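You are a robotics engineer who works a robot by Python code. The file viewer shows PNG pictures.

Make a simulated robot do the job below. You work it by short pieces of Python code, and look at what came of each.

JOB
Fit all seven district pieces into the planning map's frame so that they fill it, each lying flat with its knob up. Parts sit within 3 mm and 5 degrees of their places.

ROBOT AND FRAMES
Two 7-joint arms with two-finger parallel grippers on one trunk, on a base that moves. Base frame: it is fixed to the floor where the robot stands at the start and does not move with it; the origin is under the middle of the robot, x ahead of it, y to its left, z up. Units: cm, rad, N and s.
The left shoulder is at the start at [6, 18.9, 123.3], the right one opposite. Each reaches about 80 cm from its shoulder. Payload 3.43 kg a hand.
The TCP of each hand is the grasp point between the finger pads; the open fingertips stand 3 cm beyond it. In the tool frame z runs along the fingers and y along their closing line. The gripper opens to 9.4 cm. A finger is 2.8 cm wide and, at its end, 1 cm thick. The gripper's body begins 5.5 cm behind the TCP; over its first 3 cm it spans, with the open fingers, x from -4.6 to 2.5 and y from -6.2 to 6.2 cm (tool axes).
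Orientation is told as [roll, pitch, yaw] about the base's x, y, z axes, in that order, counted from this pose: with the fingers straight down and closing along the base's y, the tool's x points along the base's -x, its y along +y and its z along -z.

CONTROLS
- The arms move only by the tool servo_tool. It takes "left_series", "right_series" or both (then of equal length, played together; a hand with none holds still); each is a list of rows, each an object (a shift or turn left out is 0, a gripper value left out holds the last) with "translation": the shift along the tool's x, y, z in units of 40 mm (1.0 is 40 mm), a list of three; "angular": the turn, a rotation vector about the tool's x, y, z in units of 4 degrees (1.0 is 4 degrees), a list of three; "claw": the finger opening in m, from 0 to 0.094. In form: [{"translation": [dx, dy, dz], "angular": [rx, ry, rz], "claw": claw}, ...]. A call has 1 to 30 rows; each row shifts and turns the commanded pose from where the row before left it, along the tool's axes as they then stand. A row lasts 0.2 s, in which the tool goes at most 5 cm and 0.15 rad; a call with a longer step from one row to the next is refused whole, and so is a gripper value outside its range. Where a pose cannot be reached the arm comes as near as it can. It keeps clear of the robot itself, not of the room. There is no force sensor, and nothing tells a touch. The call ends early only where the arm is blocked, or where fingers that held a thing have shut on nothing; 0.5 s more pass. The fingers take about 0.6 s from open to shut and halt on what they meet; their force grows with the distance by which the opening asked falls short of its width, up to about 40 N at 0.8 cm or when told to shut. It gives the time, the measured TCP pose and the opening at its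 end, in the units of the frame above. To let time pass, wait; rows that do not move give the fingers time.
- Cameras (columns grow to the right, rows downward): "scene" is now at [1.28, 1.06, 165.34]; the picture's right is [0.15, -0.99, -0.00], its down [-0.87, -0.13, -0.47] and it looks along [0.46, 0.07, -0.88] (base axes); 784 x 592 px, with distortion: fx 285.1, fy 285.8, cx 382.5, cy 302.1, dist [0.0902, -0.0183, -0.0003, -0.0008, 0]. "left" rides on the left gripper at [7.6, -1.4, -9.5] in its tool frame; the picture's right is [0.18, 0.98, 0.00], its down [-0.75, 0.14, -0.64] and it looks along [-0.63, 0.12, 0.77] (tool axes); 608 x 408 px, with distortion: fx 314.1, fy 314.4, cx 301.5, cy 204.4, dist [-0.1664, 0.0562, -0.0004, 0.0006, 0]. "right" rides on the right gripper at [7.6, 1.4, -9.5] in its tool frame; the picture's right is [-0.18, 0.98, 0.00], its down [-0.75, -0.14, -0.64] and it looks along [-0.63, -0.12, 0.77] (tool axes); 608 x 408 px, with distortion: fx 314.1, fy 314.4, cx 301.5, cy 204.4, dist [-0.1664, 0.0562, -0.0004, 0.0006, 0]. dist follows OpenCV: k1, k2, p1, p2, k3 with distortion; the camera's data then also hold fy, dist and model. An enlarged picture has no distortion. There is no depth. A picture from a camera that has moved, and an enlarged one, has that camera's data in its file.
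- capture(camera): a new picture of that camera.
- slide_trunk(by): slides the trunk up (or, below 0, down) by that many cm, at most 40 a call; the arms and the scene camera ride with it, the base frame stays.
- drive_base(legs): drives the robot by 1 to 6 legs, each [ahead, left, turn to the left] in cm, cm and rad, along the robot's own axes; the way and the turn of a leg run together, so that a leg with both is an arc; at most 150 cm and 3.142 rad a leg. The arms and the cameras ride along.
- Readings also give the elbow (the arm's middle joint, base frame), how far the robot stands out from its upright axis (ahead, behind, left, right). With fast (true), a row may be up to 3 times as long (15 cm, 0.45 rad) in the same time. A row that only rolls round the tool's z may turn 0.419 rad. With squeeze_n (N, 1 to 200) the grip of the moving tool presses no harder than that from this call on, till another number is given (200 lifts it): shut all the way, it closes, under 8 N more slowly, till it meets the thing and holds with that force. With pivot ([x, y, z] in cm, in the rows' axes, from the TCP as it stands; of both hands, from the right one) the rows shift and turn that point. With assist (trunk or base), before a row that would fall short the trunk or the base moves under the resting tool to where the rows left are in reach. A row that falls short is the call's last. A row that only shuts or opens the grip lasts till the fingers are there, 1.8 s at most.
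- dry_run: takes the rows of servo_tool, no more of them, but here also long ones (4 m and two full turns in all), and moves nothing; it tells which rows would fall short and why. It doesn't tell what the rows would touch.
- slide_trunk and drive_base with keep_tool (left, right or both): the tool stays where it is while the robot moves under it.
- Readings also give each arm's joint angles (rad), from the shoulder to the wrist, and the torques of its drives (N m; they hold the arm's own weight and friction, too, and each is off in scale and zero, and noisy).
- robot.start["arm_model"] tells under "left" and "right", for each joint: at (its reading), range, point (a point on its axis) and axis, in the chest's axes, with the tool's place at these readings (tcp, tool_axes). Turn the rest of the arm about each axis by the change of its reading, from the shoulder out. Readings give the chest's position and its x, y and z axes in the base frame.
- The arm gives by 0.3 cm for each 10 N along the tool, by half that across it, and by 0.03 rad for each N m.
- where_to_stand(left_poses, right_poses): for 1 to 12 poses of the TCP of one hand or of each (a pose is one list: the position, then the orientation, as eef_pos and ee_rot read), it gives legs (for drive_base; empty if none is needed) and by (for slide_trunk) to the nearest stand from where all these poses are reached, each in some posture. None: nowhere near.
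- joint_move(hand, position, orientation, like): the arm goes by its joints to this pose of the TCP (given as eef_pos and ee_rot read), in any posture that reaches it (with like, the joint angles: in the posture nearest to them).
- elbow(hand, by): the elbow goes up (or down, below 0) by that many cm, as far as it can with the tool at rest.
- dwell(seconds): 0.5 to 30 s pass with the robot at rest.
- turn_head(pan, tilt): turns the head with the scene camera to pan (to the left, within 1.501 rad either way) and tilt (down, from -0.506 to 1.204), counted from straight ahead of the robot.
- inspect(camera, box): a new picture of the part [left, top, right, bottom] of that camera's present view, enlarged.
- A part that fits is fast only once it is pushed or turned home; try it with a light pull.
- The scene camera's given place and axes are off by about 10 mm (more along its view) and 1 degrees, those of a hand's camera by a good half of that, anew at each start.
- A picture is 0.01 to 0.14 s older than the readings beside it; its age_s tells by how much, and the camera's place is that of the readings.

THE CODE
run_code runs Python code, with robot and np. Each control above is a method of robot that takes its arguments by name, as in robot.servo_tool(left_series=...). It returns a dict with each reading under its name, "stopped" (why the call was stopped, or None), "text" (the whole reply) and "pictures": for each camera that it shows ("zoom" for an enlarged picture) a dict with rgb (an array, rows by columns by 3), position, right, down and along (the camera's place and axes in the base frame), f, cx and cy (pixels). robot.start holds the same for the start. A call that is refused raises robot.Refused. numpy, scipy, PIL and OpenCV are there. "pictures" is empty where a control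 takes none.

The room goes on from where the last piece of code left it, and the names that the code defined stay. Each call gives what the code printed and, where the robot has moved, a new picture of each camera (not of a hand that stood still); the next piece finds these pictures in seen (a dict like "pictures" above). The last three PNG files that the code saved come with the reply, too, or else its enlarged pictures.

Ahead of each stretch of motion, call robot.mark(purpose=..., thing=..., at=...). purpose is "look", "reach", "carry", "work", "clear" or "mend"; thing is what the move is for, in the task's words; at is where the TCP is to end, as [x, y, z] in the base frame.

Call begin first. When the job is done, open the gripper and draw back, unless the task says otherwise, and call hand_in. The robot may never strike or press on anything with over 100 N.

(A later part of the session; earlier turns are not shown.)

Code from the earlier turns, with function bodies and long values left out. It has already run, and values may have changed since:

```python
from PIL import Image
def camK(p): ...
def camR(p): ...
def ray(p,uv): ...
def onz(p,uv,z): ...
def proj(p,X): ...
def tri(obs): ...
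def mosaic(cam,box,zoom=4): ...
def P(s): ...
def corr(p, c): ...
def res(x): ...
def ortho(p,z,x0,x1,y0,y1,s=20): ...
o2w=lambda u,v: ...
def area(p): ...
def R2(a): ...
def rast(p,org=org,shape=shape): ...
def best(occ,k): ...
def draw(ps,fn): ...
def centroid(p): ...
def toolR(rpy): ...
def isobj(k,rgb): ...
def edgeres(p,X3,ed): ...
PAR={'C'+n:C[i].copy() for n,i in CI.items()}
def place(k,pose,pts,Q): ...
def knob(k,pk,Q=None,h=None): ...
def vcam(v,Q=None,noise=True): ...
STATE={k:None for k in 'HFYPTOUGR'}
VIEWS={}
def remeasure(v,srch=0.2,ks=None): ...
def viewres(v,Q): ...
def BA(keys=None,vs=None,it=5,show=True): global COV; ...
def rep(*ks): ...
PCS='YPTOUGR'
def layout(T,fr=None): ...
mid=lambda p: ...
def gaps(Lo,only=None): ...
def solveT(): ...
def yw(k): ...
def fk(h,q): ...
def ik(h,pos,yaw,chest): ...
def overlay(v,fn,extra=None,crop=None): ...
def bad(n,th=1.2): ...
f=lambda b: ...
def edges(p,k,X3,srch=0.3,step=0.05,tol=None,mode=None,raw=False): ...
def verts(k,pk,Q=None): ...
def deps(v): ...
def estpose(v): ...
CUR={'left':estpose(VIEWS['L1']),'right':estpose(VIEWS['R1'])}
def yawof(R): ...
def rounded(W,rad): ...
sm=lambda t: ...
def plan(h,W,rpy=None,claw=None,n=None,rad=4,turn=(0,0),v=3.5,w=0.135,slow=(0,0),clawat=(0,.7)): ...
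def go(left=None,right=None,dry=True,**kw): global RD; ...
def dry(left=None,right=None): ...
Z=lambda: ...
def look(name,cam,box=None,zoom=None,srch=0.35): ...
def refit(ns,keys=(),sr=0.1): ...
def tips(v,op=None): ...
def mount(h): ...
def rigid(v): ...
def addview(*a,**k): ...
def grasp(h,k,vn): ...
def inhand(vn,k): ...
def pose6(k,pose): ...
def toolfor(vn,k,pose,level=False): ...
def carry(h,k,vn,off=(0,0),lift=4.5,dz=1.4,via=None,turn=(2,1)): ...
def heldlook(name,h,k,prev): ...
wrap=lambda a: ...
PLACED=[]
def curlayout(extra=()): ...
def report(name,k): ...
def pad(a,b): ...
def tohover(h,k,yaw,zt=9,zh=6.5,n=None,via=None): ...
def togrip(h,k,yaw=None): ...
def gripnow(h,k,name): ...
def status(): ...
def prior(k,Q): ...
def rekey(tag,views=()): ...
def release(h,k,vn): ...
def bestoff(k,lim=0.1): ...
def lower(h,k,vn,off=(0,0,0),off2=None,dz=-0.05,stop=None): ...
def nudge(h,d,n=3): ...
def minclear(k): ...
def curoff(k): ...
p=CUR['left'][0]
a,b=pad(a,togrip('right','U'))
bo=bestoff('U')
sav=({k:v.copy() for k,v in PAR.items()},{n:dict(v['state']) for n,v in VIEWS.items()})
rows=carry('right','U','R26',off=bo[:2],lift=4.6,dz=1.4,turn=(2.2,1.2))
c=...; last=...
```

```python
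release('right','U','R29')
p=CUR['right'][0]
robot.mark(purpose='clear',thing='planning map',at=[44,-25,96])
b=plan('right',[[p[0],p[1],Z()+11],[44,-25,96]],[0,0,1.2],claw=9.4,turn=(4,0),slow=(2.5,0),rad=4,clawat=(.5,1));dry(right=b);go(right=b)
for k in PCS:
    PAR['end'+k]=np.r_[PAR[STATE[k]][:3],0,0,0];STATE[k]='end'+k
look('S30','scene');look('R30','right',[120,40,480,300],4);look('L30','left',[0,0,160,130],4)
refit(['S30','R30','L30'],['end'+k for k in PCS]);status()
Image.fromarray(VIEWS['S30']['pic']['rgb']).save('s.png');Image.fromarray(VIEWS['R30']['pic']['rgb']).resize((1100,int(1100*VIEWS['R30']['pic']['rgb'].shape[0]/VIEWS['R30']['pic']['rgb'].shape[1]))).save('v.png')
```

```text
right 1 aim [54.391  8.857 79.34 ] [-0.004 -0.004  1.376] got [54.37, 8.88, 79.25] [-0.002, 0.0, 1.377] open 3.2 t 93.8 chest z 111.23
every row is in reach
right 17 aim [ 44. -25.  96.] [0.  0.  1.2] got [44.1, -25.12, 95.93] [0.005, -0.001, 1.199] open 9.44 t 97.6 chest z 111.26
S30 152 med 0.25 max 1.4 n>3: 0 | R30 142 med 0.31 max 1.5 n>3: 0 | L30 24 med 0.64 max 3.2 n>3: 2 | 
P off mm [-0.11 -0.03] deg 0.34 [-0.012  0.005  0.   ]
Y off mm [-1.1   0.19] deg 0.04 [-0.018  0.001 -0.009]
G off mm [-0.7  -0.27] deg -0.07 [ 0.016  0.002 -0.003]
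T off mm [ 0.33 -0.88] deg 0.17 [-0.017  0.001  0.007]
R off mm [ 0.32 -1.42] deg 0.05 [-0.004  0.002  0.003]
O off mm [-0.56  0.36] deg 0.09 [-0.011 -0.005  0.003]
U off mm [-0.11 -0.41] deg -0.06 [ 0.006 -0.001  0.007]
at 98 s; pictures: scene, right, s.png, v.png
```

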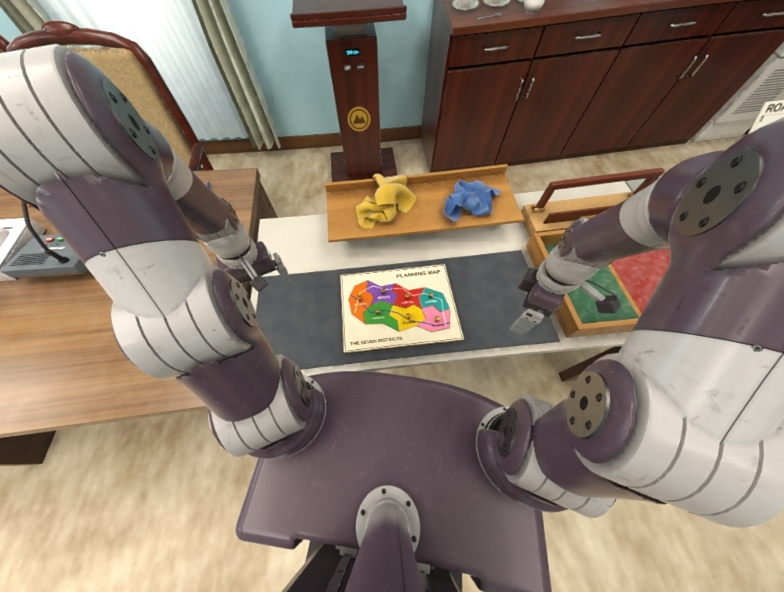

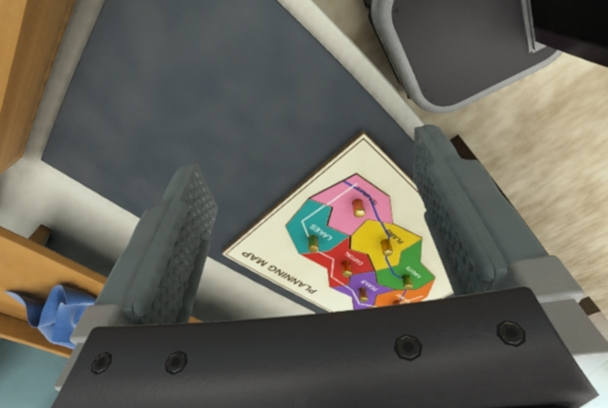

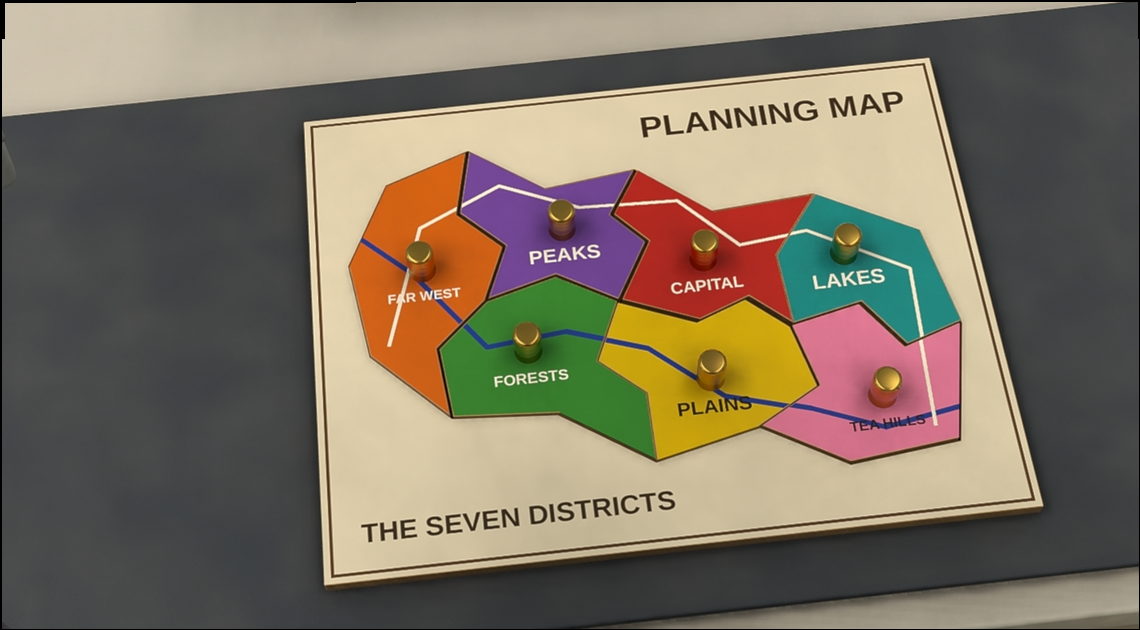

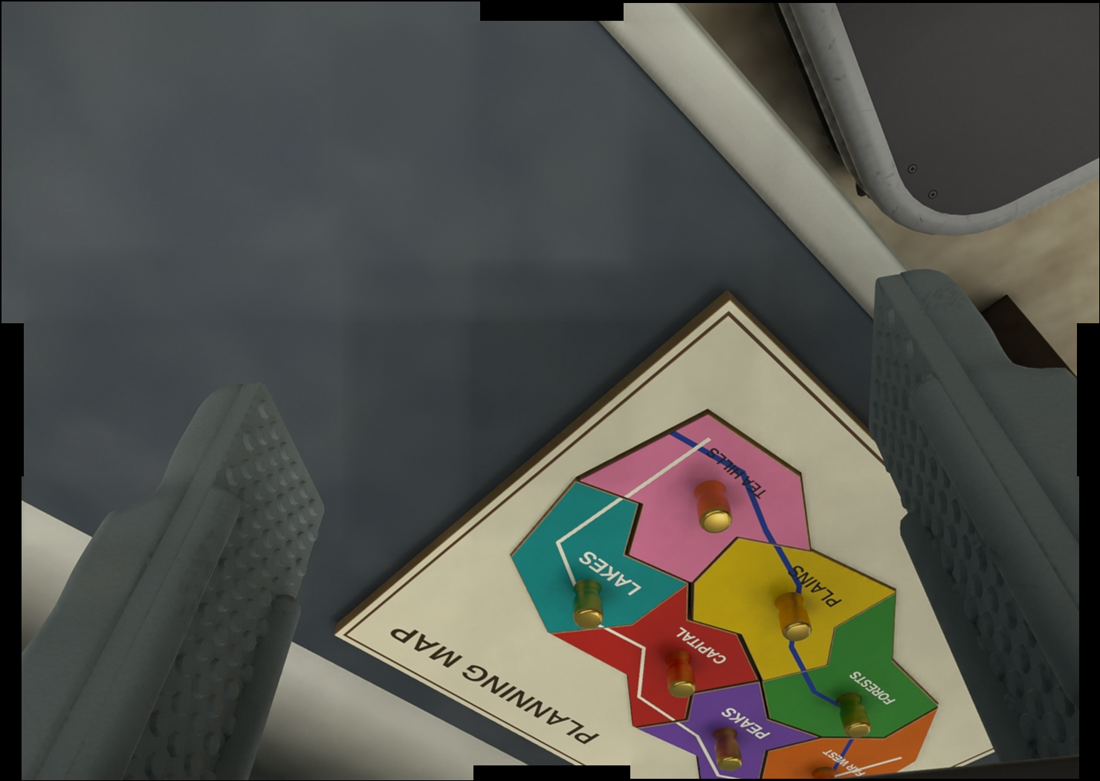

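Request:
hand_in()

```text
Handed in.
```

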